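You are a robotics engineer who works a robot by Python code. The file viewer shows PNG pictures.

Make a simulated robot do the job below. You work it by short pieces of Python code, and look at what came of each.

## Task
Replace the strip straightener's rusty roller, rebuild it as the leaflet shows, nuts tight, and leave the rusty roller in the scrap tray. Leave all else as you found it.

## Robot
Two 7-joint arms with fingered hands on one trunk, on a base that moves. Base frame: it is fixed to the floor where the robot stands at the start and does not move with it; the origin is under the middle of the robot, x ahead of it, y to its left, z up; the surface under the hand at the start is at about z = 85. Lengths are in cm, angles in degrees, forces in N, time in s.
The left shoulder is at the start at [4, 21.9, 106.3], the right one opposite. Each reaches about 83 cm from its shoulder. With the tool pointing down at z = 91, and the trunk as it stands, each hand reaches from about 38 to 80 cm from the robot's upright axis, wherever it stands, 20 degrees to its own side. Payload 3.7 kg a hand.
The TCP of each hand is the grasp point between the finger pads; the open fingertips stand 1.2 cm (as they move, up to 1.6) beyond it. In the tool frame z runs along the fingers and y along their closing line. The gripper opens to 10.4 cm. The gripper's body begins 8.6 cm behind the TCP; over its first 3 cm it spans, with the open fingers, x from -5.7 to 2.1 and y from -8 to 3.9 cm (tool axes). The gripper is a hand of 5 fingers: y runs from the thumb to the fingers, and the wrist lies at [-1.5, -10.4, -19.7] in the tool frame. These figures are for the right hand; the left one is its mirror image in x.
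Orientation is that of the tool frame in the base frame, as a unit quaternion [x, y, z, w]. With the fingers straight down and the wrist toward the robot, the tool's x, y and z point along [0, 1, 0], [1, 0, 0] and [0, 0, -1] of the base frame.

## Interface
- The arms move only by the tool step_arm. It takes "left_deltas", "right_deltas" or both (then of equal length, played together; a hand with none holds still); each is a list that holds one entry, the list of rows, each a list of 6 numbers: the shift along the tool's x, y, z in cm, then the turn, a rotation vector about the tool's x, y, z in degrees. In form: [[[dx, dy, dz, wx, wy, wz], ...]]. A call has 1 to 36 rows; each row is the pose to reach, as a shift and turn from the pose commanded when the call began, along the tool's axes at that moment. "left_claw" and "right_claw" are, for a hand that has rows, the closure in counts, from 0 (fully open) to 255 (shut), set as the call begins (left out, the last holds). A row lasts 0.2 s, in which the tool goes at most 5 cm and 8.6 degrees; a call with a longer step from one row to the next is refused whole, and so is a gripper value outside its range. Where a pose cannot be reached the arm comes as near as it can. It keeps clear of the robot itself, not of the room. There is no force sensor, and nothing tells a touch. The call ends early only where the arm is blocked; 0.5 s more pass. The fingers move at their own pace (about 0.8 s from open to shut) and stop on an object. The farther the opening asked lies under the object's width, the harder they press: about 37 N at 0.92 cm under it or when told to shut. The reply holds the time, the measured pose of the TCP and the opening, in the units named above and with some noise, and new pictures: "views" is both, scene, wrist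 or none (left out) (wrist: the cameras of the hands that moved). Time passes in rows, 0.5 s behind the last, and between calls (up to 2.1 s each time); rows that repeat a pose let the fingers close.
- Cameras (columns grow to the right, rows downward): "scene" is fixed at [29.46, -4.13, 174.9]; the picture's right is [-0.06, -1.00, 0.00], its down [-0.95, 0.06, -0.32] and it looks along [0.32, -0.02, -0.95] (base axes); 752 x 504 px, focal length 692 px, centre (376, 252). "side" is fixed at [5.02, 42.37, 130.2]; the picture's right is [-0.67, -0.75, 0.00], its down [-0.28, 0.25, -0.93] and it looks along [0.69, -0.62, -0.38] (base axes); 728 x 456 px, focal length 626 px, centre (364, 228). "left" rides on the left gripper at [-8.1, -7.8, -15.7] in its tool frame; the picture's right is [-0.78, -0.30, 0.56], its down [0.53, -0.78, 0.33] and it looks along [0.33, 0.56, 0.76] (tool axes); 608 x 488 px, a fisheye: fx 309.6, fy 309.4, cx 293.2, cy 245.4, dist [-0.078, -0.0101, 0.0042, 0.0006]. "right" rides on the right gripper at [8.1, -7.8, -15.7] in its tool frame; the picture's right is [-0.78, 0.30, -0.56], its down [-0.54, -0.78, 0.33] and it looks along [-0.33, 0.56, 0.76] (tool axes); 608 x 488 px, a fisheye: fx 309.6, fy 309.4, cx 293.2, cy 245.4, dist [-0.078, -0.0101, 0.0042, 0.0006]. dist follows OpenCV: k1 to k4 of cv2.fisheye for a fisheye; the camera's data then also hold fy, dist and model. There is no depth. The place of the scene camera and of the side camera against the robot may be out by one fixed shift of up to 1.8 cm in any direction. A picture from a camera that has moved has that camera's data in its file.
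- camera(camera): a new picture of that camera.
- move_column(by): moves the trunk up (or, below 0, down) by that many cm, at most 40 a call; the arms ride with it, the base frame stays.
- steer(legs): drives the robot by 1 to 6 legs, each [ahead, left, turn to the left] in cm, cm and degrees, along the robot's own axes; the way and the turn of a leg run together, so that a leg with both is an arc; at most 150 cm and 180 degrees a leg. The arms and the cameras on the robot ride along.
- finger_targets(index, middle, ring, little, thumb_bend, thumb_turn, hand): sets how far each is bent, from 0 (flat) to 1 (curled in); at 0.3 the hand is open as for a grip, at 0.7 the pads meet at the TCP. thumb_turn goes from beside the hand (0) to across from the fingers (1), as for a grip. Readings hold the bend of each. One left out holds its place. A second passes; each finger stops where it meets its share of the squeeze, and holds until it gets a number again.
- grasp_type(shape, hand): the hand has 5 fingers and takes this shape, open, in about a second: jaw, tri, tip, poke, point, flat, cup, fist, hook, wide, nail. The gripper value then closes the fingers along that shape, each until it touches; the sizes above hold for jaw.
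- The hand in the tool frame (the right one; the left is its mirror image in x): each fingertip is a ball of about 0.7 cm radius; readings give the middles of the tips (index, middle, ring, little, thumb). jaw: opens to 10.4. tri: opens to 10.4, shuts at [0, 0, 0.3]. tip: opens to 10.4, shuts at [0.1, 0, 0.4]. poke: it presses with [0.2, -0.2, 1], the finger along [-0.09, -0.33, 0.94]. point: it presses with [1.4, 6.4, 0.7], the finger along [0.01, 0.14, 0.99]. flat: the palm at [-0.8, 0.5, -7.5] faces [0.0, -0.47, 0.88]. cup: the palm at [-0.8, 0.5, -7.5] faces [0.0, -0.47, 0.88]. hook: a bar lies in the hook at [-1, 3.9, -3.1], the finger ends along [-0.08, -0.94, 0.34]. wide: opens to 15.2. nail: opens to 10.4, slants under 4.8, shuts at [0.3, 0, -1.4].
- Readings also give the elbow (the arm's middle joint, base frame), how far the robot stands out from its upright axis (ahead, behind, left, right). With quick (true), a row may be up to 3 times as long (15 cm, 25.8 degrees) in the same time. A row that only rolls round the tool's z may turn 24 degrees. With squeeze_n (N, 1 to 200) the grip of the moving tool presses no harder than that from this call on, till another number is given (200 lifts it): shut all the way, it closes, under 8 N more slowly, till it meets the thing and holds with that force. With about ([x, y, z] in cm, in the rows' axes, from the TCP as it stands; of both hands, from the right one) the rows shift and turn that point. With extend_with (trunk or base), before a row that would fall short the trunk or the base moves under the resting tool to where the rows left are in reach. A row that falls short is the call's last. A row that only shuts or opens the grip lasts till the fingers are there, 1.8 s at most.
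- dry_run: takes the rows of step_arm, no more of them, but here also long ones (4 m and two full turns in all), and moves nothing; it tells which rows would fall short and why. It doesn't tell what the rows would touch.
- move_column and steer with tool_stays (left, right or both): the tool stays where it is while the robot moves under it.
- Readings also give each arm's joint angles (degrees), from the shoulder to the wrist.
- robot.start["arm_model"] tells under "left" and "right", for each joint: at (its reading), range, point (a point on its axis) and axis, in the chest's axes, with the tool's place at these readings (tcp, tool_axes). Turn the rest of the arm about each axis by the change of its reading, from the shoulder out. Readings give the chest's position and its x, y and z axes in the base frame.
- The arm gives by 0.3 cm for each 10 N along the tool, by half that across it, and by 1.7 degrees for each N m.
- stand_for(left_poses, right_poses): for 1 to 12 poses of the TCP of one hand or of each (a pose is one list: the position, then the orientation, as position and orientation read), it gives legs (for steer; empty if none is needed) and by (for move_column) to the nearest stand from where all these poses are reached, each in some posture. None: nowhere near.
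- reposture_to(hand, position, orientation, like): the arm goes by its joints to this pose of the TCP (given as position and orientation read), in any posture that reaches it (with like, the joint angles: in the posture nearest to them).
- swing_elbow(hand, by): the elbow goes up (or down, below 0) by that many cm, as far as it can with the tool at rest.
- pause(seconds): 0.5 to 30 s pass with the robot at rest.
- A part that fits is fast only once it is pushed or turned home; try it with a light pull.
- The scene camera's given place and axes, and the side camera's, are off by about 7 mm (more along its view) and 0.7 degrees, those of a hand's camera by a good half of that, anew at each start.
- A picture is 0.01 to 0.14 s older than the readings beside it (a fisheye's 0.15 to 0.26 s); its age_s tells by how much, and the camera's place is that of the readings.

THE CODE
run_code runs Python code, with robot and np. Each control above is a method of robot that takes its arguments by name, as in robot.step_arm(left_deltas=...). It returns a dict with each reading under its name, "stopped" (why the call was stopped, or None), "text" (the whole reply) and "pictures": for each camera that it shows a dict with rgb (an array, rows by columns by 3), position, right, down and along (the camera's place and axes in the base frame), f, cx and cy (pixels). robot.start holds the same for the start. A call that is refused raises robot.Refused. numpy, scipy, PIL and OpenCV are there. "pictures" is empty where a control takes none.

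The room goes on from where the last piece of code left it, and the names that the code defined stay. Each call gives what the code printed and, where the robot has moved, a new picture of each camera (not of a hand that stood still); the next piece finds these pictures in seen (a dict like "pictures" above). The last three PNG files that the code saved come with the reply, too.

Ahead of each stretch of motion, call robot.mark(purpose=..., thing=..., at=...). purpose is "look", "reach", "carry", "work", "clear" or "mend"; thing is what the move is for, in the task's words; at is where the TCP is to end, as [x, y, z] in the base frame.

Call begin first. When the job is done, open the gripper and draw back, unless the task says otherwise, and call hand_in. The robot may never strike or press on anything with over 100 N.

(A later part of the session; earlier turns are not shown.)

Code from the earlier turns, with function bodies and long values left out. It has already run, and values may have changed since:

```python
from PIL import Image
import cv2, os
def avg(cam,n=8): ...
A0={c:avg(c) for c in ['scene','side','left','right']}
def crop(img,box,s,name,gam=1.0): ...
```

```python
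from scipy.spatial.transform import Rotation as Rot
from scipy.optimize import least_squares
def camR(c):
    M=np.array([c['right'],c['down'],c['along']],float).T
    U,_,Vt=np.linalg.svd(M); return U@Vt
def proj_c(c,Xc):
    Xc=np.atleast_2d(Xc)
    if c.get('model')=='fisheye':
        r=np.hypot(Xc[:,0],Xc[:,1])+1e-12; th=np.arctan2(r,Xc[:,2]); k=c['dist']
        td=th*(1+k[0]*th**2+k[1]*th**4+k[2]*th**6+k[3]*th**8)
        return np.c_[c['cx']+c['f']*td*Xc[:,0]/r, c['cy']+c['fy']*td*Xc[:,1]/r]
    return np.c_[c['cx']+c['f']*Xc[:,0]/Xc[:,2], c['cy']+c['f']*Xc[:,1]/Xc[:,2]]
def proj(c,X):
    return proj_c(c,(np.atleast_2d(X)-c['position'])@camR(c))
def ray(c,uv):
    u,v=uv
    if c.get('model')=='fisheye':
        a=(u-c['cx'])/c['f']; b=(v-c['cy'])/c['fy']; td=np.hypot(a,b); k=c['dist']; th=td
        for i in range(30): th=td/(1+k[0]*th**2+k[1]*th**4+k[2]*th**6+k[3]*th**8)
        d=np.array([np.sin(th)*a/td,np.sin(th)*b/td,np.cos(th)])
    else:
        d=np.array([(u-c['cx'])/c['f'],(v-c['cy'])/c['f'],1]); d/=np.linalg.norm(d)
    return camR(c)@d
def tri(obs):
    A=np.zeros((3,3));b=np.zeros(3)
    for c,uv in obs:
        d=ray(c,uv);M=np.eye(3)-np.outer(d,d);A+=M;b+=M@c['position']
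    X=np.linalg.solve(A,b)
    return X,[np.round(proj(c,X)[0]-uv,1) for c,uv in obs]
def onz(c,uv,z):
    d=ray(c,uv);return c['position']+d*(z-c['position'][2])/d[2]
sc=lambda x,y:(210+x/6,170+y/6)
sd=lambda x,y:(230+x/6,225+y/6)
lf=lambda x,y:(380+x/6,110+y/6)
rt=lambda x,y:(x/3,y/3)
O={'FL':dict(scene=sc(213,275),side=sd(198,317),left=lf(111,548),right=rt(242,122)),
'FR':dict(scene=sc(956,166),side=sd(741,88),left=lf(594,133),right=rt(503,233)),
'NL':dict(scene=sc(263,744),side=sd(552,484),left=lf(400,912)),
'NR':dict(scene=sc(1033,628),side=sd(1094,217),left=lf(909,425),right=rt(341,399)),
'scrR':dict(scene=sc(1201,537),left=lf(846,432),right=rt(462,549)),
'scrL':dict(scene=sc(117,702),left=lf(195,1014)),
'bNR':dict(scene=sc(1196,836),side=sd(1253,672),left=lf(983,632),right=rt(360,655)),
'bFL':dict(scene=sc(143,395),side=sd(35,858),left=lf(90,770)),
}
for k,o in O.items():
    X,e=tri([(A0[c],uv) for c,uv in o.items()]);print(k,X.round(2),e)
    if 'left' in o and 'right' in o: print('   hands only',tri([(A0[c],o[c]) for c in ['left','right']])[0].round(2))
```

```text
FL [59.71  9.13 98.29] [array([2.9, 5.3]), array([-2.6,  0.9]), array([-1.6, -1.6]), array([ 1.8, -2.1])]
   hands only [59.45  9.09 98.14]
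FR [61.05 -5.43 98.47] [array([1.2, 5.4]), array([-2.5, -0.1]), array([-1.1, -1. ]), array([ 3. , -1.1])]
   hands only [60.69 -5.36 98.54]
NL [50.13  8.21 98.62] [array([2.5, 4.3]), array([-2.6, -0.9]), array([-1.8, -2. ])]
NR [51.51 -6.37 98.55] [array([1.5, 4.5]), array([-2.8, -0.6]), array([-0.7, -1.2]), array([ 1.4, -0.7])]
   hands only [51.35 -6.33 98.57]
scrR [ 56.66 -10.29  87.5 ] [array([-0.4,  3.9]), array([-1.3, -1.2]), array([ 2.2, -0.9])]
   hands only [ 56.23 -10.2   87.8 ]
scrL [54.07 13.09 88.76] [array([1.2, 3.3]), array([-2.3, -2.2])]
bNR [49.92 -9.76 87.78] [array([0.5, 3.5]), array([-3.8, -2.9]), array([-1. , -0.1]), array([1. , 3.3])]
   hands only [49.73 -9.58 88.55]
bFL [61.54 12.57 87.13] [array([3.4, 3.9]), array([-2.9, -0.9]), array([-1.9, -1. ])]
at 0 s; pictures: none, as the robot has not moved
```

```python
def adj(c,d):
    q=dict(c);R=camR(c)@Rot.from_rotvec(np.radians(d[3:6])).as_matrix()
    q['position']=np.array(c['position'])+camR(c)@np.array(d[:3]);q['right'],q['down'],q['along']=R.T;return q
G=dict(x0=55.4,y0=1.4,yaw=5.4,zt=97.5,dx=4.8,dy=7.3,nh=1.0,bl=8.3,bw=0.95,bh=0.8,wl=8.2,ww=0.7,zb=87.7,pl=10.5,pw=6.4,ph=1.0,ax=5.5,pit=2.1,zl=91,zu=94,sy=11.7,sz=87.3)
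def Rz(a): return Rot.from_euler('z',a,degrees=True).as_matrix()
def W(p,g=None):
    g=g or G
    return np.asarray(p,float)@Rz(g['yaw']).T+np.array([g['x0'],g['y0'],0])
def Lc(p,g=None):
    g=g or G
    return (np.asarray(p,float)-np.array([g['x0'],g['y0'],0]))@Rz(g['yaw'])
obs=[]
def add(cam,uv,expr): obs.append((cam,np.array(uv),compile(expr,'e','eval'),expr))
E={'FL':'(dx,dy,zt+nh)','FR':'(dx,-dy,zt+nh)','NL':'(-dx,dy,zt+nh)','NR':'(-dx,-dy,zt+nh)','scrR':'(0,-sy,sz)','scrL':'(0,sy,sz)','bNR':'(-pw,-pl,zb)','bFL':'(pw,pl,zb)'}
for k,o in O.items():
    for c,uv in o.items(): add(c,uv,E[k])
for uv,e in [((463,577),'(-dx+bw,bl,zt)'),((530,607),'(-dx-bw,bl,zt)'),((530,652),'(-dx-bw,bl,zt-bh)'),((1170,272),'(-dx-bw,-bl,zt)'),((1170,310),'(-dx-bw,-bl,zt-bh)'),
 ((115,398),'(dx+bw,bl,zt)'),((172,425),'(dx-bw,bl,zt)'),((172,468),'(dx-bw,bl,zt-bh)'),((816,143),'(dx-bw,-bl,zt)'),((816,178),'(dx-bw,-bl,zt-bh)'),
 ((535,1068),'(-dx-ww,wl,zb)'),((1146,678),'(-dx-ww,-wl,zb)'),((195,857),'(dx-ww,wl,zb)'),((157,835),'(dx+ww,wl,zb)'),((492,1042),'(-dx+ww,wl,zb)'),
 ((684,849),'(-ax,2*pit,zl)'),((775,660),'(-ax,pit,zu)'),((865,737),'(-ax,0,zl)'),((950,561),'(-ax,-pit,zu)'),((1028,638),'(-ax,-2*pit,zl)'),((1253,712),'(-pw,-pl,zb-ph)'),((37,897),'(pw,pl,zb-ph)')]: add('side',sd(*uv),e)
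for uv,e in [((1098,256),'(pw,-pl,zb)'),((203,991),'(-pw,pl,zb)'),((238,484),'(dx-ww,wl,zb)'),((1031,368),'(dx-ww,-wl,zb)'),((283,911),'(-dx-ww,wl,zb)'),((1103,782),'(-dx-ww,-wl,zb)')]: add('scene',sc(*uv),e)
for uv,e in [((385,1198),'(-pw,pl,zb)'),((198,795),'(dx-ww,wl,zb)'),((415,1098),'(-dx-ww,wl,zb)')]: add('left',lf(*uv),e)
for uv,e in [((515,421),'(pw,-pl,zb)'),((29,447),'(-pw,pl,zb)'),((339,607),'(-dx-ww,-wl,zb)'),((457,437),'(dx-ww,-wl,zb)'),((265,524),'(-ax,-2*pit,zl)'),((216,455),'(-ax,-pit,zu)')]: add('right',rt(*uv),e)
keys=list(G);cams=['scene','side','left','right']
sig={'scene':[1.2]*3+[.5]*3,'side':[1.2]*3+[.5]*3,'left':[.25]*3+[.25]*3,'right':[.25]*3+[.25]*3}
def res(x):
    g=dict(zip(keys,x));r=[]
    D={c:x[len(keys)+6*i:len(keys)+6*i+6] for i,c in enumerate(cams)}
    C={c:adj(A0[c],D[c]) for c in cams}
    for c,uv,e,_ in obs: r+=list((proj(C[c],W(eval(e,{},g),g))[0]-uv)/0.4)
    for c in cams: r+=list(D[c]/sig[c])
    return np.array(r)
s=least_squares(res,np.r_[[G[k] for k in keys],np.zeros(24)],loss='soft_l1')
G=dict(zip(keys,s.x));print({k:round(v,2) for k,v in G.items()})
D0={c:s.x[len(keys)+6*i:len(keys)+6*i+6] for i,c in enumerate(cams)};print({c:d.round(2) for c,d in D0.items()})
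r=res(s.x)[:2*len(obs)].reshape(-1,2)*0.4
print(np.sqrt((r**2).mean()))
for o,e in zip(obs,r):
    if np.hypot(*e)>0.7: print(o[0],o[3],e.round(1))
print(np.sqrt(np.diag(np.linalg.inv(s.jac.T@s.jac)))[:6])
```

```text
{'x0': np.float64(55.76), 'y0': np.float64(1.77), 'yaw': np.float64(5.86), 'zt': np.float64(96.45), 'dx': np.float64(4.79), 'dy': np.float64(7.34), 'nh': np.float64(1.44), 'bl': np.float64(8.75), 'bw': np.float64(0.82), 'bh': np.float64(0.85), 'wl': np.float64(8.78), 'ww': np.float64(0.51), 'zb': np.float64(86.99), 'pl': np.float64(10.64), 'pw': np.float64(6.74), 'ph': np.float64(1.1), 'ax': np.float64(5.3), 'pit': np.float64(2.44), 'zl': np.float64(89.67), 'zu': np.float64(92.46), 'sy': np.float64(11.94), 'sz': np.float64(86.36)}
{'scene': array([-0.01,  0.37,  1.46, -0.14, -0.16, -0.37]), 'side': array([-0.2 ,  1.27,  0.51,  0.54, -0.42,  0.08]), 'left': array([-0.11, -0.05,  0.32, -0.31, -0.44,  0.17]), 'right': array([ 0.15,  0.2 , -0.28, -0.09,  0.  ,  0.13])}
0.3297077734975173
side (-pw,-pl,zb) [ 0.2 -0.9]
right (-pw,-pl,zb) [0.1 1.7]
side (pw,pl,zb) [-0.  -1.5]
scene (pw,-pl,zb) [-0.6 -0.3]
right (dx-ww,-wl,zb) [-0.8  0. ]
right (-ax,-2*pit,zl) [-0.1  0.8]
right (-ax,-pit,zu) [ 0.9 -0.2]
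[0.38249892 0.23981794 0.22183663 0.55379681 0.06930958 0.10439319]
at 0 s; pictures: none, as the robot has not moved
```

```python
from scipy.ndimage import map_coordinates, gaussian_filter
I3=np.eye(3)
def box(c,h,R=I3,n=''): return dict(t='b',c=np.array(c,float),h=np.array(h,float),R=R,n=n)
def cyl(c,r,hl,R=I3,n=''): return dict(t='c',c=np.array(c,float),r=r,hl=hl,R=R,n=n)  # axis = R[:,2]
RX=np.array([[0,0,1],[0,1,0],[-1,0,0]],float)  # cylinder axis along x
def xf(ps,R,t):
    out=[]
    for p in ps:
        q=dict(p);q['c']=R@p['c']+t;q['R']=R@p['R'];out.append(q)
    return out
def occl(ps,o,X,eps=0.04):
    D=X-o;L=np.linalg.norm(D,axis=1);D=D/L[:,None];hid=np.zeros(len(X),bool)
    for p in ps:
        oo=(o-p['c'])@p['R'];d=D@p['R'];d=np.where(abs(d)<1e-9,1e-9,d)
        if p['t']=='b':
            h=p['h']-0.012;t1=(-h-oo)/d;t2=(h-oo)/d;tn=np.minimum(t1,t2).max(1);tf=np.maximum(t1,t2).min(1)
        else:
            r=p['r']-0.012;a=d[:,0]**2+d[:,1]**2;b=oo[0]*d[:,0]+oo[1]*d[:,1];cc=oo[0]**2+oo[1]**2-r*r
            ds=b*b-a*cc;sq=np.sqrt(np.maximum(ds,0));tn=(-b-sq)/a;tf=np.where(ds>0,(-b+sq)/a,-1e9)
            h=p['hl']-0.012;t1=(-h-oo[2])/d[:,2];t2=(h-oo[2])/d[:,2];tn=np.maximum(tn,np.minimum(t1,t2));tf=np.minimum(tf,np.maximum(t1,t2))
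        hid|=(tn<tf)&(tn<L-eps)&(tf>0)
    return hid
def samples(ps,o,nb=None,step=0.25):
    # returns points, tangents, primitive index ; counts fixed by nb for repeatability
    Xs=[];Ts=[];Id=[];cnt=[];k=0
    def N(l):
        nonlocal k
        n=nb[k] if nb is not None else max(2,int(l/step));k+=1;cnt.append(n);return n
    for i,p in enumerate(ps):
        X=[];T=[]
        if p['t']=='b':
            for a in range(3):
                b,c=(a+1)%3,(a+2)%3;n=N(2*p['h'][a]);s=((np.arange(n)+.5)/n*2-1)*p['h'][a]
                for sb in(-1,1):
                    for sc_ in(-1,1):
                        x=np.zeros((n,3));x[:,a]=s;x[:,b]=sb*p['h'][b];x[:,c]=sc_*p['h'][c];X.append(x);T.append(np.tile(I3[a],(n,1)))
        else:
            n=N(2*np.pi*p['r']*1.5);a=np.arange(n)/n*2*np.pi
            for s in(-1,1):
                X.append(np.c_[p['r']*np.cos(a),p['r']*np.sin(a),np.full(n,s*p['hl'])]);T.append(np.c_[-np.sin(a),np.cos(a),0*a])
            oo=(o-p['c'])@p['R'];dd=np.hypot(oo[0],oo[1]);n=N(2*p['hl']*1.5);z=((np.arange(n)+.5)/n*2-1)*p['hl']
            for s in(-1,1):
                an=np.arctan2(oo[1],oo[0])+s*np.arccos(min(1,p['r']/max(dd,1e-6)))
                X.append(np.c_[np.full(n,p['r']*np.cos(an)),np.full(n,p['r']*np.sin(an)),z]);T.append(np.tile(I3[2],(n,1)))
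        X=np.vstack(X)@p['R'].T+p['c'];T=np.vstack(T)@p['R'].T;Xs.append(X);Ts.append(T);Id+=[i]*len(X)
    return np.vstack(Xs),np.vstack(Ts),np.array(Id),cnt
def overlay(c,ps,bx,s,name,gam=0.8,pts=None,step=0.12,ret=False):
    a=255*(np.clip(np.asarray(c['rgb'],float),0,255)/255)**gam
    im=Image.fromarray(a.astype(np.uint8)).crop(bx);im=np.array(im.resize((int(im.width*s),int(im.height*s)),Image.BICUBIC))
    if ps:
        X,T,Id,_=samples(ps,c['position'],step=step);v=~occl(ps,c['position'],X);uv=(proj(c,X[v])-bx[:2])*s
        for u in uv: cv2.circle(im,(int(u[0]),int(u[1])),1,(255,0,255),-1)
    if pts is not None:
        for u in (proj(c,pts)-bx[:2])*s: cv2.drawMarker(im,(int(u[0]),int(u[1])),(0,255,255),cv2.MARKER_CROSS,14,1)
    if ret: return im
    Image.fromarray(im).save(name)
G.update(nr=1.3,nt=1.0,rr=1.65,rl=3.7,ar=0.5,sw=0.55,kw=0.85,kt=0.85,kh=2.0)
def m_frame(g):
    ps=[box((0,0,g['zb']-g['ph']/2),(g['pw'],g['pl'],g['ph']/2),n='plate')];zw=g['zt']-g['bh'];p=g['pit'];sw=g['sw']
    for s in(-1,1):
        ed=[-g['wl']]+[k*p+e*sw for k in range(-2,3) for e in(-1,1)]+[g['wl']]
        for j in range(6):
            a,b=ed[2*j],ed[2*j+1];ps.append(box((s*g['dx'],(a+b)/2,(zw+g['zb'])/2),(g['ww'],(b-a)/2,(zw-g['zb'])/2),n='post'))
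        for k in range(-2,3):
            z=(g['zu'] if k%2 else g['zl'])-g['ar'];ps.append(box((s*g['dx'],k*p,(z+g['zb'])/2),(g['ww'],sw,(z-g['zb'])/2),n='fill'))
    return ps
def m_roller(g,n='roller'): return [cyl((0,0,0),g['rr'],g['rl'],RX,n),cyl((0,0,0),g['ar'],g['ax'],RX,n+'ax')]
def m_nut(g,n='nut'): return [cyl((0,0,-g['nt']/2),g['nr'],g['nt']/2,n=n)]  # origin: top centre
def m_bar(g,n='bar'): return [box((0,0,-g['bh']/2),(g['bw'],g['bl'],g['bh']/2),n=n)] # origin: top centre
def m_block(g,n='block'):
    t=(g['kt']-g['ww']-0.05)/2
    return [box((s*(g['kt']-t),0,-g['kh']/2),(t,g['kw'],g['kh']/2),n=n) for s in(-1,1)]
SG={'FL':(1,1),'FR':(1,-1),'NL':(-1,1),'NR':(-1,-1)}
ON=dict(nuts=set(SG),bars={1,-1},blocks=set(SG),rollers={-2,-1,0,1,2})
def model(g,on=None):
    on=on or ON;ps=m_frame(g)
    for k in on['rollers']: ps+=xf(m_roller(g),I3,np.array([0,k*g['pit'],g['zu'] if k%2 else g['zl']]))
    for s in on['bars']: ps+=xf(m_bar(g),I3,np.array([s*g['dx'],0,g['zt']]))
    for k in on['nuts']: ps+=xf(m_nut(g,'nut'+k),I3,np.array([SG[k][0]*g['dx'],SG[k][1]*g['dy'],g['zt']+g['nh']]))
    for k in on['blocks']: ps+=xf(m_block(g),I3,np.array([SG[k][0]*g['dx'],SG[k][1]*g['pit'],g['zt']-g['bh']]))
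    return xf(ps,Rz(g['yaw']),np.array([g['x0'],g['y0'],0]))
C0={c:adj(A0[c],D0[c]) for c in cams}
overlay(C0['side'],model(G),(230,225,445,420),6,'a.png',0.7)
overlay(C0['scene'],model(G),(210,170,430,350),6,'b.png')
overlay(C0['right'],model(G),(0,20,190,230),6,'c.png',0.7)
```

```text
at 0 s; pictures: a.png, b.png, c.png
```

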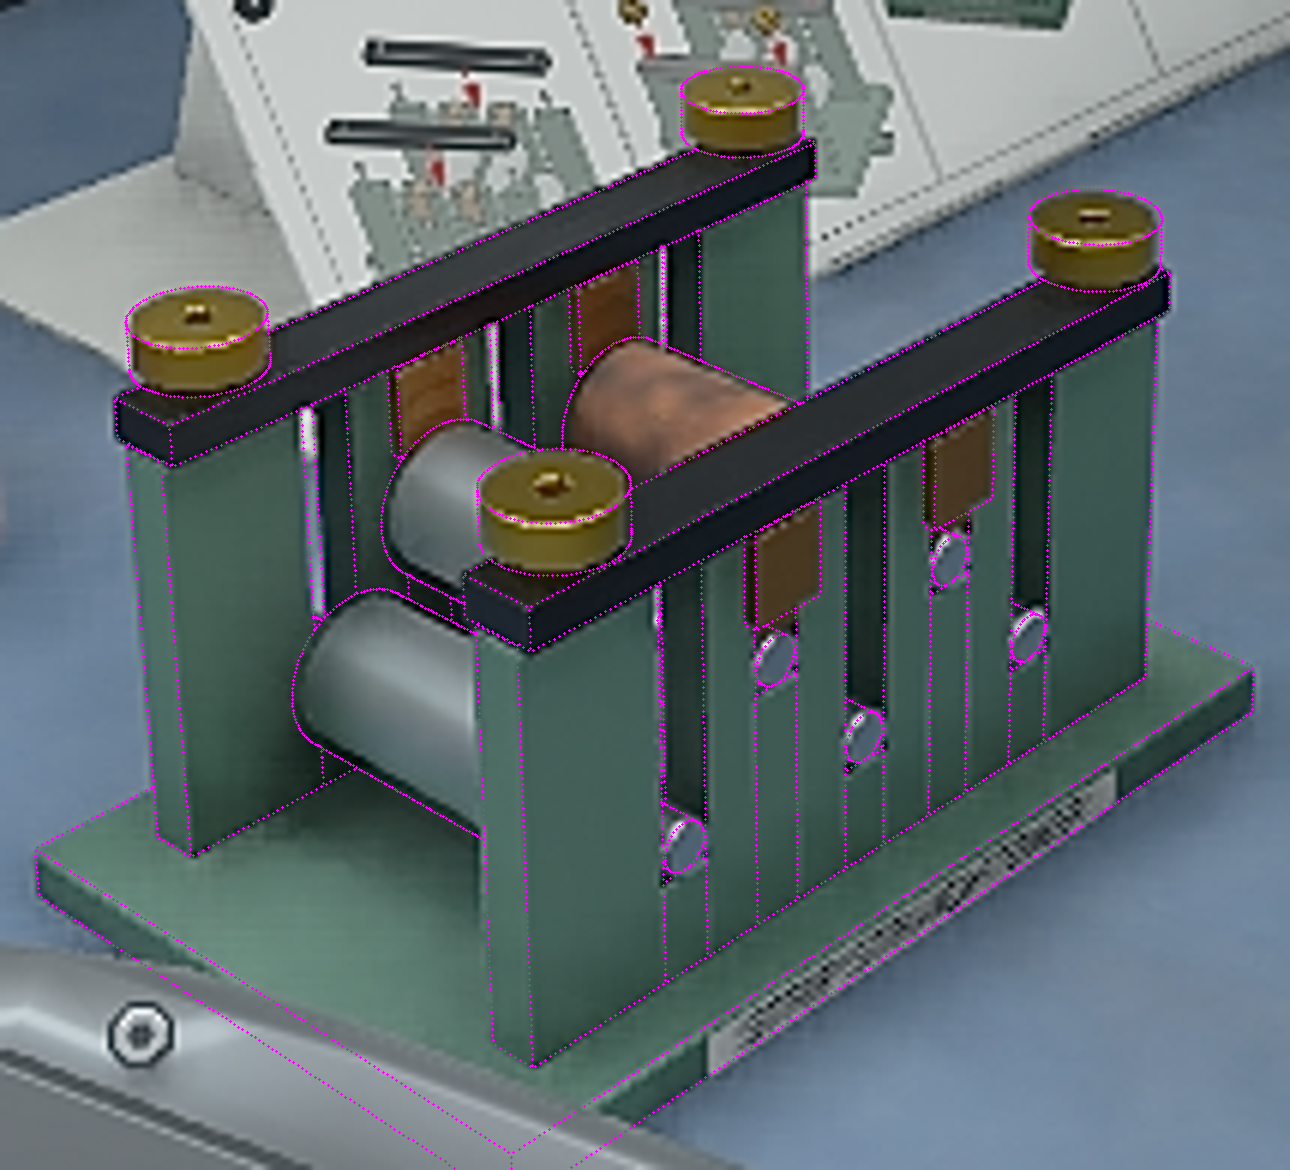

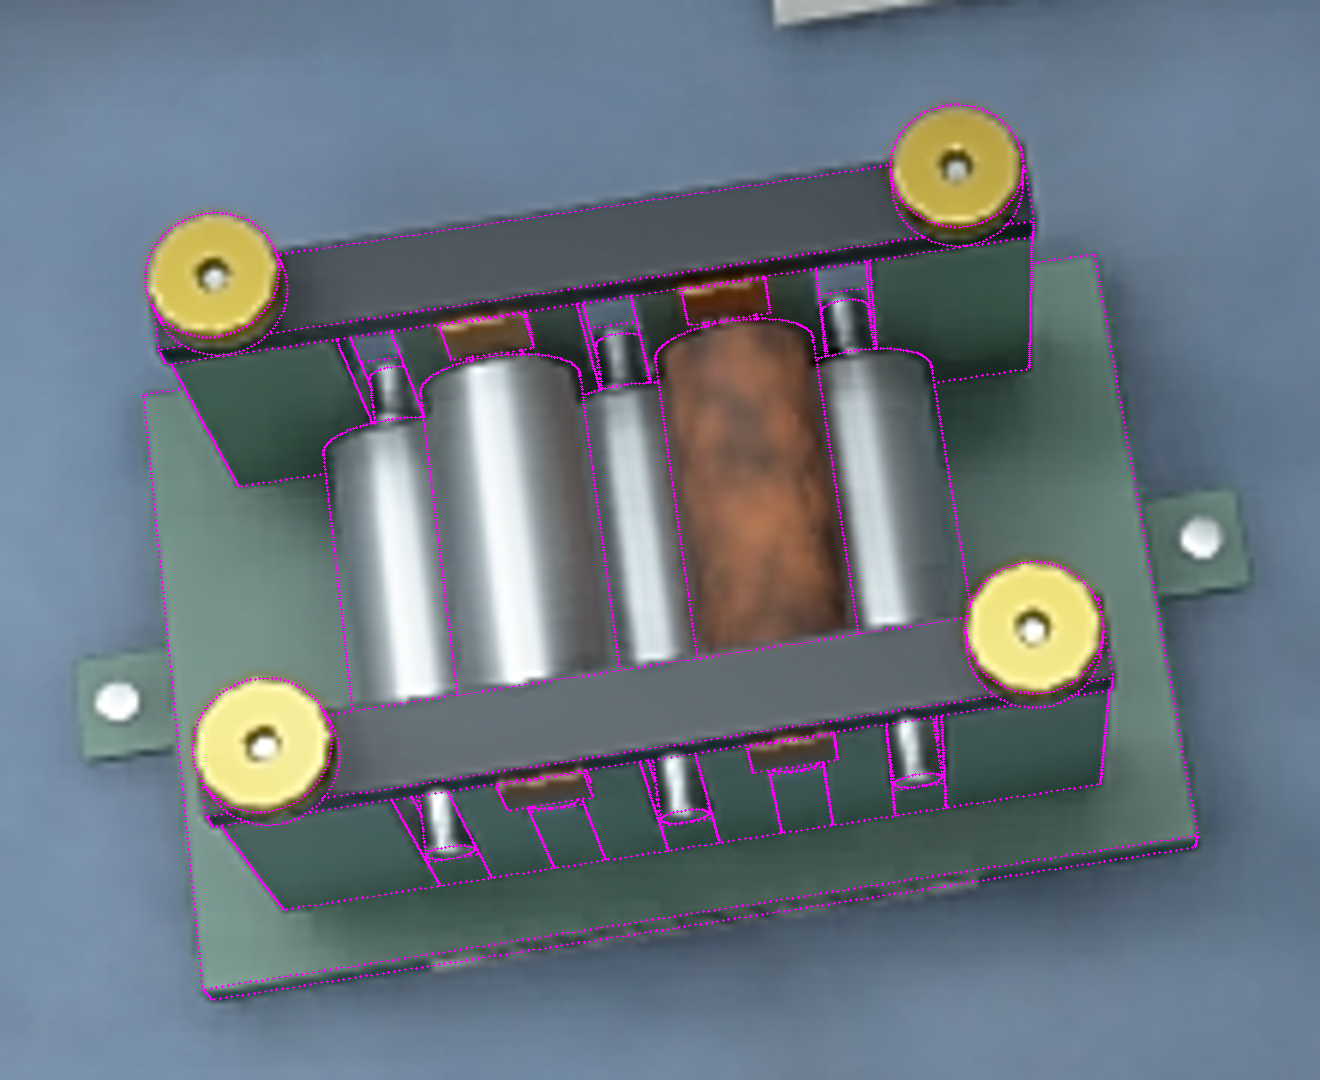

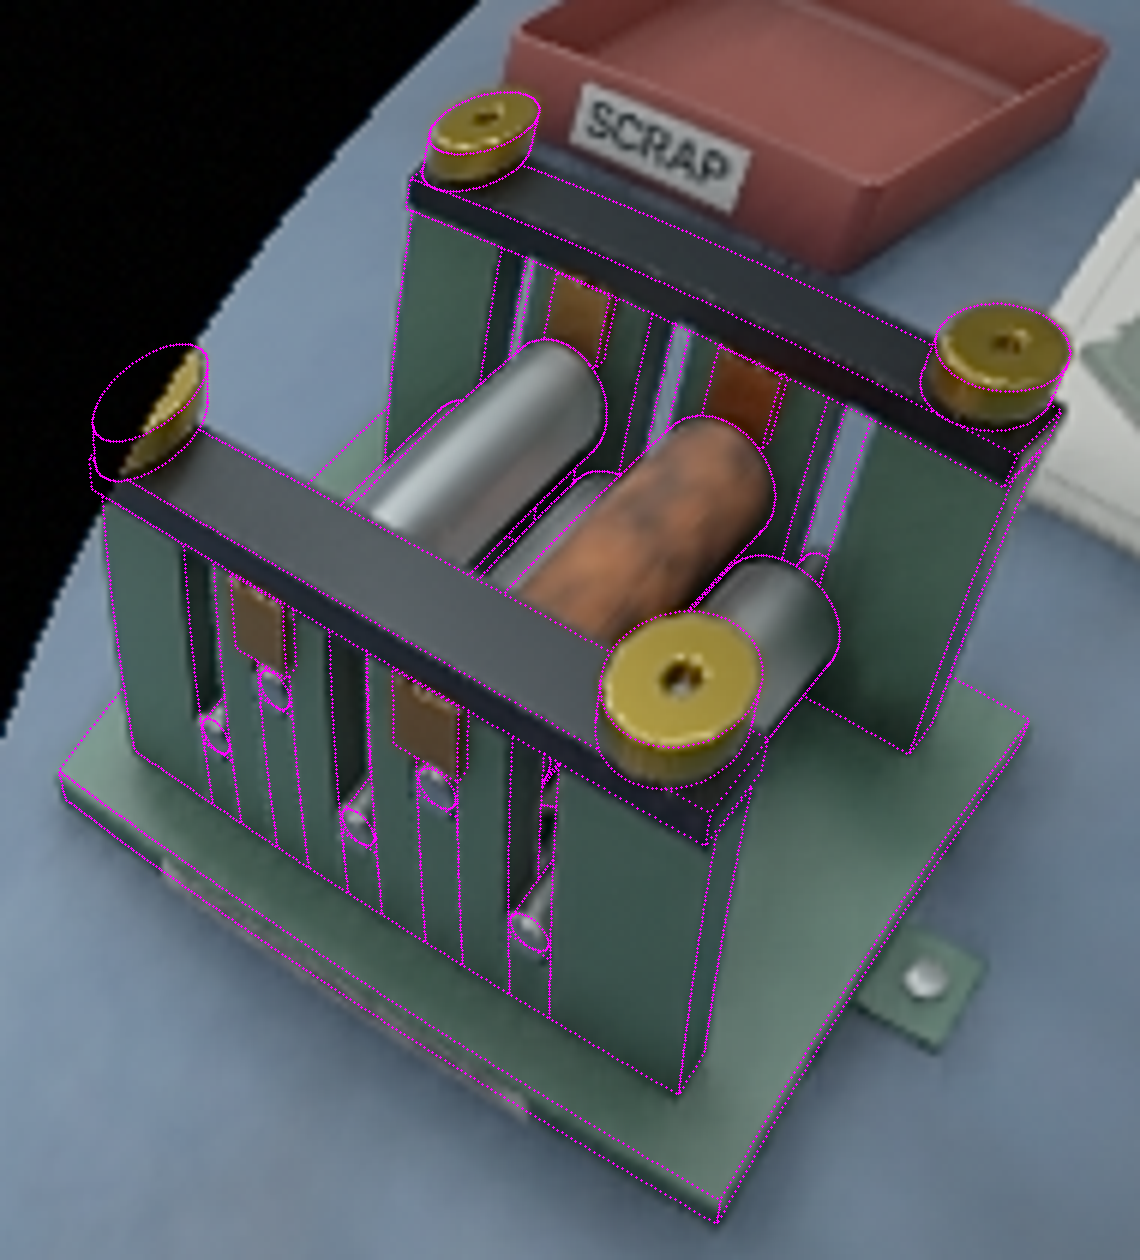

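```python
rs=[robot.camera(camera='right') for i in range(6)]
print(rs[0].keys())
for r in rs: print(r['pictures']['right']['position'],r['pictures']['right']['along'],r['pictures']['right']['right'])
for i in range(2):
    r=robot.dry_run(right_deltas=[[[0,0,0,0,0,-60]]]);print(r.keys());print(r['text'])
```

```text
dict_keys(['stopped', 'text', 'taken', 'pictures'])
[ 37.69 -15.85 118.61] [ 0.5549 -0.333  -0.7624] [ 0.2969 -0.7768  0.5554]
[ 37.69 -15.85 118.61] [ 0.5549 -0.333  -0.7624] [ 0.2969 -0.7768  0.5554]
[ 37.69 -15.85 118.61] [ 0.5549 -0.333  -0.7624] [ 0.2969 -0.7768  0.5554]
[ 37.69 -15.85 118.61] [ 0.5549 -0.333  -0.7624] [ 0.2969 -0.7768  0.5554]
[ 37.69 -15.85 118.61] [ 0.5549 -0.333  -0.7624] [ 0.2969 -0.7768  0.5554]
[ 37.69 -15.85 118.61] [ 0.5549 -0.333  -0.7624] [ 0.2969 -0.7768  0.5554]
dict_keys(['stopped', 'text', 'every row is in reach', 'right fingertips at the last pose, as now bent (base frame)', 'pictures'])
every row is in reach
right fingertips at the last pose, as now bent (base frame): [[47.7, -18.7, 102.8], [49.2, -19.5, 102.7], [50.6, -20.3, 103.1], [51.8, -21.3, 105.0], [42.3, -29.2, 102.9]]
dict_keys(['stopped', 'text', 'every row is in reach', 'right fingertips at the last pose, as now bent (base frame)', 'pictures'])
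every row is in reach
right fingertips at the last pose, as now bent (base frame): [[47.7, -18.7, 102.8], [49.2, -19.5, 102.7], [50.6, -20.3, 103.1], [51.8, -21.3, 105.0], [42.3, -29.2, 102.9]]
at 0 s; pictures: scene, side
```

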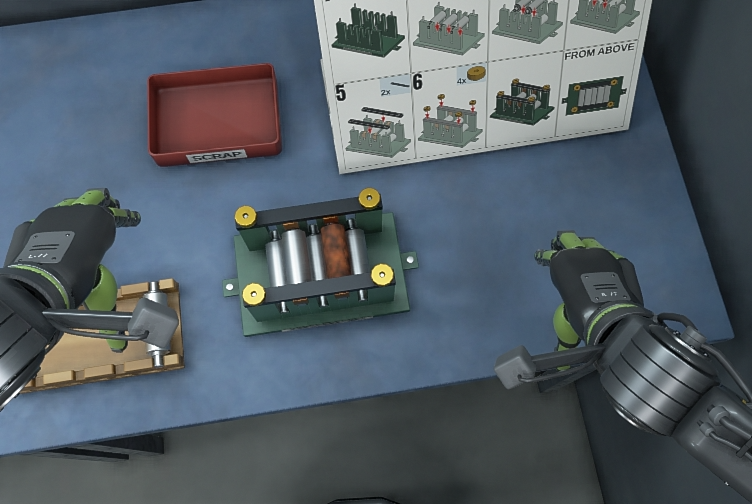

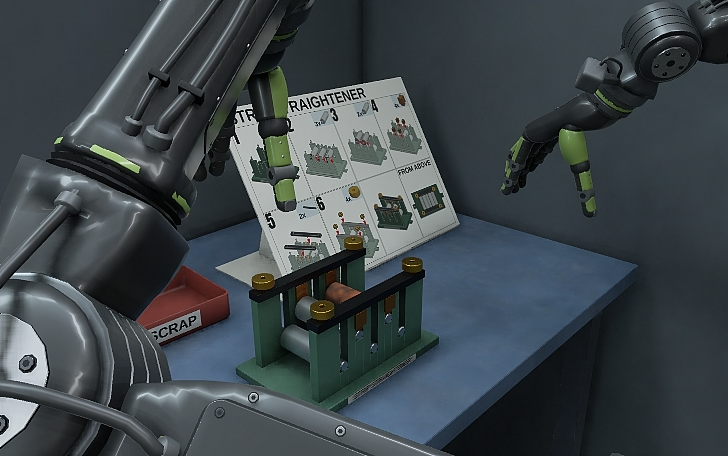

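```python
R0=np.array([[0,1,0],[1,0,0],[0,0,-1]],float)
def Ry(psi): return Rz(psi)@R0
S=robot.start
CMD={'left':[np.array([47.93,18.05,113.58]),Ry(0)],'right':[np.array([45.43,-24.04,102.94]),Ry(0)]}
def rows_of(h,poses):
    p0,Rc=CMD[h]
    return [[float(v) for v in np.r_[Rc.T@(np.array(p)-p0),Rot.from_matrix(Rc.T@R).as_rotvec(degrees=True)]] for p,R in poses]
def dry(h,poses):
    r=robot.dry_run(**{h+'_deltas':[rows_of(h,poses)]});return r['text']
def nutpos(k,dz=0): return W((SG[k][0]*G['dx'],SG[k][1]*G['dy'],G['zt']+G['nh']+dz))
for h,k,sg in [('right','NR',1),('right','FR',1),('left','NL',-1),('left','FL',-1)]:
    p=nutpos(k)
    print(h,k,p.round(1))
    print(' in ',dry(h,[(p,Ry(sg*a)) for a in range(0,180,10)])[:500])
    print(' out',dry(h,[(p,Ry(-sg*a)) for a in range(0,180,10)])[:500])
```

```text
right NR [51.7 -6.  97.9]
 in  right hand would fall short: row 1, 2, 3, 9, 10, 11, 12, 13, 14, 15, 16, 17, 18 (row 1: joint 1, 2 at its end (1 is at the shoulder); short by 3.2 cm and 0.0 degrees; the last pose is in reach with the trunk moved by 10.0 cm; with extend_with the robot looks for a place from which the rows are in reach)
right fingertips at the last pose, as now bent (base frame): [[45.8, -5.6, 97.7], [46.0, -3.9, 97.6], [46.3, -2.2, 98.0], [46.7, -0.8, 99.9], [57.4, -7.0, 97.8]]
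 out right hand would fall short: row 1, 2, 3, 4, 5, 6, 7, 8, 9, 10, 11, 12, 13, 14, 15, 16, 17, 18 (row 1: joint 1, 2 at its end (1 is at the shoulder); short by 3.2 cm and 0.0 degrees; the last pose is in reach with the trunk moved by 15.0 cm; with extend_with the robot looks for a place from which the rows are in reach)
right fingertips at the last pose, as now bent (base frame): [[46.0, -7.6, 97.7], [45.6, -6.0, 97.6], [45.3, -4.3, 98.0], [45.2, -2.8, 99.9], [57.4, -5.0, 97.8]]
right FR [61.3 -5.  97.9]
 in  right hand would fall short: row 1, 2, 3, 4, 5, 6, 7, 8, 9, 10, 11, 12, 13, 14, 15, 16, 17, 18 (row 1: joint 1, 2 at its end (1 is at the shoulder); short by 8.5 cm and 0.0 degrees; no clear posture reaches the last pose from here; it does with the base 20.0 cm ahead and 0.0 to the left; with extend_with the robot looks for a place from which the rows are in reach)
right fingertips at the last pose, as now bent (base frame): [[55.3, -4.6, 97.7], [55.5, -2.9, 97.6], [55.8, -1.3, 98.0], [56.2, 0.2
 out right hand would fall short: row 1, 2, 3, 4, 5, 6, 7, 8, 9, 10, 11, 12, 13, 14, 15, 16, 17, 18 (row 1: joint 1, 2 at its end (1 is at the shoulder); short by 8.5 cm and 0.0 degrees; no clear posture reaches the last pose from here; it does with the base 20.0 cm ahead and 0.0 to the left; with extend_with the robot looks for a place from which the rows are in reach)
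right fingertips at the last pose, as now bent (base frame): [[55.5, -6.7, 97.7], [55.1, -5.0, 97.6], [54.8, -3.3, 98.0], [54.7, -1.
left NL [50.2  8.6 97.9]
 in  every row is in reach
left fingertips at the last pose, as now bent (base frame): [[44.3, 8.2, 97.7], [44.5, 6.5, 97.6], [44.7, 4.8, 98.0], [45.3, 3.4, 99.9], [56.0, 9.6, 97.7]]
 out left hand would fall short: row 15, 16, 17, 18 (row 15: joint 3, 6 at its end (1 is at the shoulder); short by 0.1 cm and 5.0 degrees; the last pose is in reach with the trunk moved by 5.0 cm; with extend_with the robot looks for a place from which the rows are in reach)
left fingertips at the last pose, as now bent (base frame): [[44.5, 10.2, 97.7], [44.2, 8.5, 97.6], [43.8, 6.9, 98.0], [43.8, 5.3, 99.9], [56.0, 7.6, 97.8]]
left FL [59.8  9.6 97.9]
 in  left hand would fall short: row 12, 13, 14, 15, 16, 17, 18 (row 12: joint 4 at its end (1 is at the shoulder); short by 0.1 cm and 3.0 degrees; no clear posture reaches the last pose from here; it does with the base 20.0 cm ahead and 0.0 to the left; with extend_with the robot looks for a place from which the rows are in reach)
left fingertips at the last pose, as now bent (base frame): [[53.9, 9.2, 97.7], [54.1, 7.5, 97.6], [54.3, 5.8, 98.0], [54.8, 4.4, 99.9], [65.5, 10.6, 97.7]]
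 out left hand would fall short: row 12, 13, 14, 15, 16, 17, 18 (row 12: joint 6 at its end (1 is at the shoulder); short by 0.1 cm and 12.0 degrees; no clear posture reaches the last pose from here; it does with the base 20.0 cm ahead and 0.0 to the left; with extend_with the robot looks for a place from which the rows are in reach)
left fingertips at the last pose, as now bent (base frame): [[54.1, 11.2, 97.6], [53.7, 9.5, 97.6], [53.3, 7.9, 98.0], [53.3, 6.3, 99.9], [65.5, 8.6, 97.7]]
at 0 s; pictures: scene, side
```

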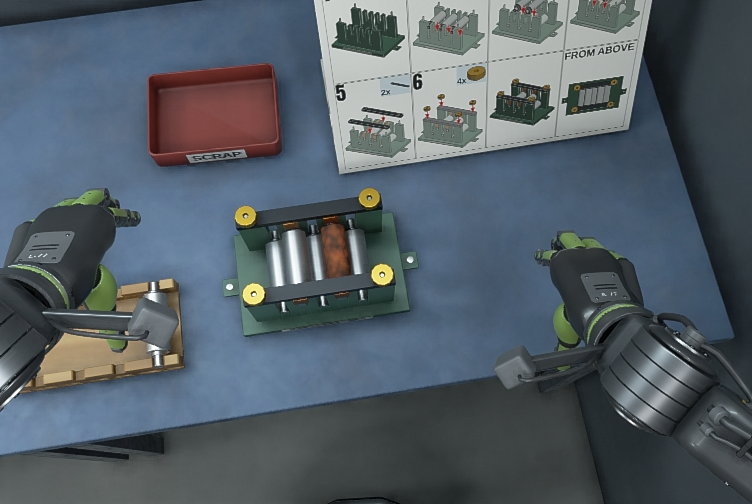

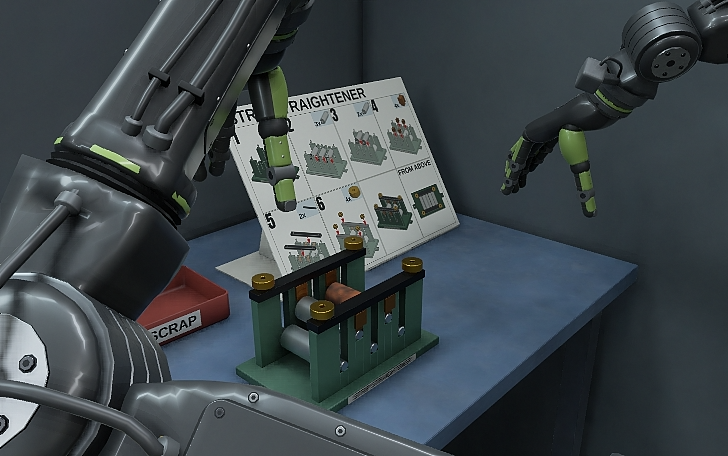

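```python
AM=S['arm_model']
def fk(h,q,full=False):
    m=AM[h];R=np.eye(3);t=np.zeros(3);pts=[];axs=[]
    for i in range(7):
        a=np.array(m['axis'][i]);a=a/np.linalg.norm(a);p=np.array(m['point'][i]);pts.append(R@p+t);axs.append(R@a)
        Ri=Rot.from_rotvec(a*np.radians(q[i]-m['at'][i])).as_matrix()
        t=R@(p-Ri@p)+t;R=R@Ri
    P_=R@np.array(m['tcp'])+t;Rt=R@np.array(m['tool_axes']).T
    return (P_,Rt,np.array(pts),np.array(axs)) if full else (P_,Rt)
def ik(h,p,R,q0,it=60):
    q=np.array(q0,float);rg=np.array(AM[h]['range'])
    for i in range(it):
        P_,Rt,pts,axs=fk(h,q,True)
        e=np.r_[p-P_,20*Rot.from_matrix(R@Rt.T).as_rotvec()]
        if np.linalg.norm(e)<0.02: break
        J=np.vstack([np.cross(axs,P_-pts).T,20*axs.T]);w=np.ones(7)
        for k in range(3):
            Jw=J*w;dq=np.degrees(w*(Jw.T@np.linalg.solve(Jw@Jw.T+0.5*np.eye(6),e)))
            bad=((q+dq>rg[:,1]-2)&(dq>0))|((q+dq<rg[:,0]+2)&(dq<0))
            if not (bad&(w>0.1)).any(): break
            w[bad]=0.01
        dq*=min(1,15/abs(dq).max());q=np.clip(q+dq,rg[:,0]+2,rg[:,1]-2)
    return q,np.linalg.norm(e)
CH=np.array([0.3,-0.1,106.08])
def yawrange(h,p,ch,q0,mid):
    q,e=ik(h,p-ch,Ry(mid),q0,200)
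    if e>0.1: return None
    out=[]
    for s in(-1,1):
        qq=q.copy();a=mid
        while abs(a-mid)<200:
            q2,e=ik(h,p-ch,Ry(a+s*10),qq)
            if e>0.1: break
            qq=q2;a+=s*10
        out.append(a)
    return out
for d in [(0,0,0),(0,0,8),(0,0,15),(8,0,0),(8,0,10),(8,-8,0),(5,-10,0)]:
    print(d,'L',[(k,yawrange('left',nutpos(k),CH+d,AM['left']['at'],-30)) for k in SG],'\n    R',[(k,yawrange('right',nutpos(k),CH+d,AM['right']['at'],30)) for k in SG])
zT=G['zb']-G['ph'];c=C0['scene']
print('table z',zT)
for n,uv,z in [('floor/wall',(575,392),0),('floor/wall',(607,500),0),('tab corner',(735,337),zT),('tab right edge',(648,75),zT),('tab front',(0,453),zT),('leaf BL',(340,174),zT),('leaf BR',(630,130),zT),('base front',(365,498),25),
   ('tray',(150,74),zT+3),('tray',(275,63),zT+3),('tray',(281,143),zT+3),('tray',(149,155),zT+3),('rack',(179,283),zT),('rack',(185,368),zT),('rack',(22,393),zT)]:
    print(n,onz(c,uv,z).round(1))
print('leaf TR',tri([(C0['side'],(400.6,76.7)),(C0['right'],(465.5,106))]))
```

```text
(0, 0, 0) L [('FL', [-100, 90]), ('FR', [-80, 40]), ('NL', [-160, 120]), ('NR', [-130, 70])] 
    R [('FL', None), ('FR', None), ('NL', None), ('NR', None)]
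(0, 0, 8) L [('FL', [-110, 100]), ('FR', [-90, 50]), ('NL', [-200, 130]), ('NR', [-140, 70])] 
    R [('FL', None), ('FR', None), ('NL', None), ('NR', None)]
(0, 0, 15) L [('FL', [-110, 100]), ('FR', [-90, 50]), ('NL', [-210, 120]), ('NR', [-140, 80])] 
    R [('FL', None), ('FR', None), ('NL', None), ('NR', None)]
(8, 0, 0) L [('FL', [-150, 120]), ('FR', [-120, 70]), ('NL', [-220, 120]), ('NR', [-180, 90])] 
    R [('FL', None), ('FR', None), ('NL', None), ('NR', [20, 100])]
(8, 0, 10) L [('FL', [-190, 130]), ('FR', [-130, 80]), ('NL', [-230, 110]), ('NR', [-200, 100])] 
    R [('FL', None), ('FR', None), ('NL', None), ('NR', [30, 90])]
(8, -8, 0) L [('FL', [-150, 130]), ('FR', [-140, 100]), ('NL', [-220, 130]), ('NR', [-210, 120])] 
    R [('FL', None), ('FR', None), ('NL', None), ('NR', None)]
(5, -10, 0) L [('FL', [-130, 120]), ('FR', [-120, 100]), ('NL', [-200, 130]), ('NR', [-180, 130])] 
    R [('FL', None), ('FR', None), ('NL', None), ('NR', None)]
table z 85.8888546239547
floor/wall [ 47.7 -54.3   0. ]
floor/wall [ 22.3 -58.2   0. ]
tab corner [ 44.5 -50.9  85.9]
tab right edge [ 83.3 -46.6  85.9]
tab front [35.3 41.4 85.9]
leaf BL [70.1 -1.3 85.9]
leaf BR [ 74.6 -42.5  85.9]
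base front [26.4 -1.6 25. ]
tray [85.5 24.7 88.9]
tray [86.3  7.1 88.9]
tray [73.7  6.4 88.9]
tray [72.9 24.2 88.9]
rack [55.6 20.4 85.9]
rack [44.4 19.2 85.9]
rack [42.4 39.5 85.9]
leaf TR (array([ 89.65478258, -40.95645652, 111.80635483]), [array([-0. ,  0.1]), array([ 0.1, -0.1])])
at 0 s; pictures: none, as the robot has not moved
```

```python
def yawrange2(p,st,mid=-30,h='left',lim=170):
    x,y,hd,dz=st;Rb=Rz(hd);ch=np.array([x,y,0])+Rb@CH+[0,0,dz];pl=Rb.T@(np.array(p)-ch)
    q,e=ik(h,pl,Ry(mid-hd),AM[h]['at'],200)
    if e>0.1: return None
    out=[]
    for s in(-1,1):
        qq=q.copy();a=mid
        while abs(a-mid)<lim:
            q2,e=ik(h,pl,Ry(a+s*10-hd),qq)
            if e>0.1 or q2[3]<25: break
            qq=q2;a+=s*10
        out.append(a)
    return out
T={k:nutpos(k) for k in SG};T.update(rack=(50,22,89),tray=(79,15,90),put=(63,25,87),put2=(60,-17,87),hi=(51,0,106))
for st in [(0,0,-20,0),(5,0,-20,0),(8,0,-15,0),(8,0,-20,0),(8,0,-20,8),(10,0,-15,0),(6,0,-25,0)]:
    print(st,{k:yawrange2(p,st) for k,p in T.items()})
    Rb=Rz(st[2]);print('    right tcp',(Rb@np.array(S['right_position'])+[st[0],st[1],0]).round(1),'elbow',(Rb@np.array(S['right_elbow'])+[st[0],st[1],0]).round(1),'left tcp',(Rb@np.array(S['left_position'])+[st[0],st[1],0]).round(1))
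```

```text
(0, 0, -20, 0) {'FL': [-140, 110], 'FR': [-120, 80], 'NL': [-200, 110], 'NR': [-180, 110], 'rack': [-200, 110], 'tray': [-30, 40], 'put': [-120, 140], 'put2': [-110, 50], 'hi': [-160, 100]}
    right tcp [ 34.4 -38.1 103. ] elbow [ -3.2 -44.8 128.4] left tcp [ 51.2   0.6 113.6]
(5, 0, -20, 0) {'FL': [-180, 120], 'FR': [-150, 100], 'NL': [-200, 100], 'NR': [-200, 110], 'rack': [-200, 0], 'tray': [-60, 70], 'put': [-190, 140], 'put2': [-130, 70], 'hi': [-180, 110]}
    right tcp [ 39.4 -38.1 103. ] elbow [  1.8 -44.8 128.4] left tcp [ 56.2   0.6 113.6]
(8, 0, -15, 0) {'FL': [-200, 120], 'FR': [-160, 100], 'NL': [-200, 110], 'NR': [-200, 110], 'rack': [-200, -20], 'tray': [-70, 80], 'put': [-190, 130], 'put2': [-140, 70], 'hi': [-190, 120]}
    right tcp [ 45.6 -35.  103. ] elbow [  8.7 -44.9 128.4] left tcp [ 59.    5.  113.6]
(8, 0, -20, 0) {'FL': [-200, 120], 'FR': [-170, 110], 'NL': [-200, 100], 'NR': [-200, 110], 'rack': [-200, -30], 'tray': [-80, 90], 'put': [-200, 130], 'put2': [-150, 80], 'hi': [-190, 110]}
    right tcp [ 42.4 -38.1 103. ] elbow [  4.8 -44.8 128.4] left tcp [ 59.2   0.6 113.6]
(8, 0, -20, 8) {'FL': [-200, 110], 'FR': [-200, 110], 'NL': None, 'NR': [-200, 100], 'rack': [-200, -30], 'tray': [-80, 90], 'put': [-200, 120], 'put2': [-150, 80], 'hi': [-200, 100]}
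    right tcp [ 42.4 -38.1 103. ] elbow [  4.8 -44.8 128.4] left tcp [ 59.2   0.6 113.6]
(10, 0, -15, 0) {'FL': [-200, 120], 'FR': [-170, 100], 'NL': [-200, 100], 'NR': [-200, 110], 'rack': [-200, -30], 'tray': [-80, 90], 'put': [-200, 120], 'put2': [-150, 70], 'hi': [-200, 110]}
    right tcp [ 47.6 -35.  103. ] elbow [ 10.7 -44.9 128.4] left tcp [ 61.    5.  113.6]
(6, 0, -25, 0) {'FL': [-200, 110], 'FR': [-170, 100], 'NL': [-200, 90], 'NR': [-200, 100], 'rack': [-200, -20], 'tray': [-80, 90], 'put': [-200, 130], 'put2': [-150, 90], 'hi': [-190, 110]}
    right tcp [ 37. -41. 103.] elbow [ -1.1 -44.3 128.4] left tcp [ 57.1  -3.9 113.6]
at 0 s; pictures: none, as the robot has not moved
```

```python
def edge_match(c,X,T,rng=2.0,thr=4.0,sm=0.6):
    if '_sm' not in c: c['_sm']=np.stack([gaussian_filter(255*(np.clip(np.asarray(c['rgb'],float)[...,i],0,255)/255)**0.8,sm) for i in range(3)])
    uv=proj(c,X);t=proj(c,X+0.02*T)-uv;tl=np.linalg.norm(t,axis=1);t/=tl[:,None]+1e-12;n=np.c_[-t[:,1],t[:,0]]
    s=np.arange(-rng-.75,rng+.76,.25);prof=0
    for a in(-.7,0,.7):
        pp=uv[:,None]+s[None,:,None]*n[:,None]+a*t[:,None]-0.5
        prof=prof+np.stack([map_coordinates(ch,[pp[...,1],pp[...,0]],order=1,mode='nearest') for ch in c['_sm']],-1)/3
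    g=np.linalg.norm(prof[:,4:]-prof[:,:-4],axis=-1)/np.sqrt(3);ss=s[2:-2]
    pk=(g[:,1:-1]>=g[:,:-2])&(g[:,1:-1]>=g[:,2:]);sc_=g[:,1:-1]*pk*np.exp(-0.5*(ss[1:-1]/(rng*0.8))**2)
    j=sc_.argmax(1)+1;i=np.arange(len(X));a,b,d=g[i,j-1],g[i,j],g[i,j+1]
    off=ss[j]+.25*np.clip(.5*(a-d)/(a-2*b+d-1e-9),-1,1)
    H,Wd=c['rgb'].shape[:2]
    ok=(sc_.max(1)>0)&(b>thr)&(uv[:,0]>4)&(uv[:,0]<Wd-4)&(uv[:,1]>4)&(uv[:,1]<H-4)&(prof.max((1,2))>0)&(prof.sum(2).min(1)>12)
    if c.get('mask') is not None:
        ok&=~c['mask'][np.clip(uv[:,1].astype(int),0,H-1),np.clip(uv[:,0].astype(int),0,Wd-1)]
    return ok,uv+off[:,None]*n,n,np.clip(b/15,0.3,1)
def efit(x0,sigs,build,views,camf,use=None,rngs=(2.5,1.8,1.3),step=0.25,sp=0.8,verbose=True,xp=None):
    # build(x,i)->prims ; camf(x,i)->camera ; views: list of pictures
    x=np.array(x0,float);xp=np.array(x0 if xp is None else xp,float);sigs=np.array(sigs,float)
    for rng in rngs:
        M=[]
        for i,v in enumerate(views):
            c=camf(x,i);ps=build(x,i);X,T,Id,cnt=samples(ps,c['position'],step=step)
            sel=np.ones(len(X),bool) if use is None else np.array([use(p['n']) for p in ps])[Id]
            idx=np.where(sel)[0];idx=idx[~occl(ps,c['position'],X[idx])]
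            if '_sm' in v: c['_sm']=v['_sm']
            ok,tg,n,w=edge_match(c,X[idx],T[idx],rng);v['_sm']=c['_sm']
            M.append((cnt,idx[ok],tg[ok],n[ok],w[ok]))
        def rv(x,i):
            cnt,idx,tg,n,w=M[i];c=camf(x,i);X=samples(build(x,i),c['position'],cnt)[0][idx]
            return ((proj(c,X)-tg)*n).sum(1) if len(idx) else np.zeros(0)
        r0=[rv(x,i) for i in range(len(views))];r=np.concatenate(r0);J=np.zeros((len(r),len(x)))
        for k in range(len(x)):
            xx=x.copy();xx[k]+=1e-3;J[:,k]=(np.concatenate([rv(xx,i) for i in range(len(views))])-r)/1e-3
        w0=np.concatenate([m[4] for m in M]);dx=np.zeros(len(x))
        for it in range(12):
            rr=r+J@dx;w=w0/(1+(rr/(0.3*rng))**2)/sp**2
            H=J.T@(J*w[:,None])+np.diag(1/sigs**2);dx=np.linalg.solve(H,-J.T@(w*r)-(x-xp)/sigs**2)
        x=x+dx
    if verbose: print('n',[len(m[1]) for m in M],'med',[round(float(np.median(abs(a))),2) for a in [rv(x,i) for i in range(len(views))] if len(a)])
    return x,np.sqrt(np.diag(np.linalg.inv(H)))
G.update(nr=1.22,nt=0.9,rr=1.5,rl=3.6,kw=0.8)
gk=[k for k in G if k not in('sy','sz')]
x0=np.r_[[G[k] for k in gk],np.concatenate([D0[c] for c in cams])];xp=x0.copy();xp[len(gk):]=0
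sg=np.r_[[1]*len(gk),np.concatenate([sig[c] for c in cams])]
import time;t0=time.time()
x,sd_=efit(x0,sg,lambda x,i:model({**G,**dict(zip(gk,x))}),[A0[c] for c in cams],lambda x,i:adj(A0[cams[i]],x[len(gk)+6*i:len(gk)+6*i+6]),xp=xp,rngs=(1.8,1.4,1.2))
print(time.time()-t0)
G.update({k:float(v) for k,v in zip(gk,x)});D0={c:x[len(gk)+6*i:len(gk)+6*i+6] for i,c in enumerate(cams)}
print({k:round(float(v),2) for k,v in G.items()});print({c:d.round(2) for c,d in D0.items()})
C0={c:adj(A0[c],D0[c]) for c in cams}
overlay(C0['side'],model(G),(230,225,445,420),6,'a.png',0.7)
```

```text
n [2058, 2160, 1936, 2136] med [0.21, 0.19, 0.23, 0.2]
14.137274742126465
{'x0': 55.81, 'y0': 1.7, 'yaw': 5.73, 'zt': 96.56, 'dx': 4.82, 'dy': 7.37, 'nh': 1.34, 'bl': 8.84, 'bw': 0.87, 'bh': 0.91, 'wl': 8.83, 'ww': 0.57, 'zb': 86.92, 'pl': 10.69, 'pw': 6.87, 'ph': 1.02, 'ax': 5.32, 'pit': 2.46, 'zl': 89.73, 'zu': 92.57, 'sy': 11.94, 'sz': 86.36, 'nr': 1.24, 'nt': 0.84, 'rr': 1.46, 'rl': 3.64, 'ar': 0.56, 'sw': 0.62, 'kw': 0.87, 'kt': 0.86, 'kh': 1.98}
{'scene': array([ 0.16,  0.6 ,  0.97,  0.03, -0.2 , -0.25]), 'side': array([-0.22,  0.8 ,  0.11,  0.27, -0.36,  0.16]), 'left': array([-0.09, -0.06,  0.26, -0.19, -0.46,  0.15]), 'right': array([ 0.14,  0.16, -0.23, -0.11,  0.12,  0.11])}
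at 0 s; pictures: a.png
```

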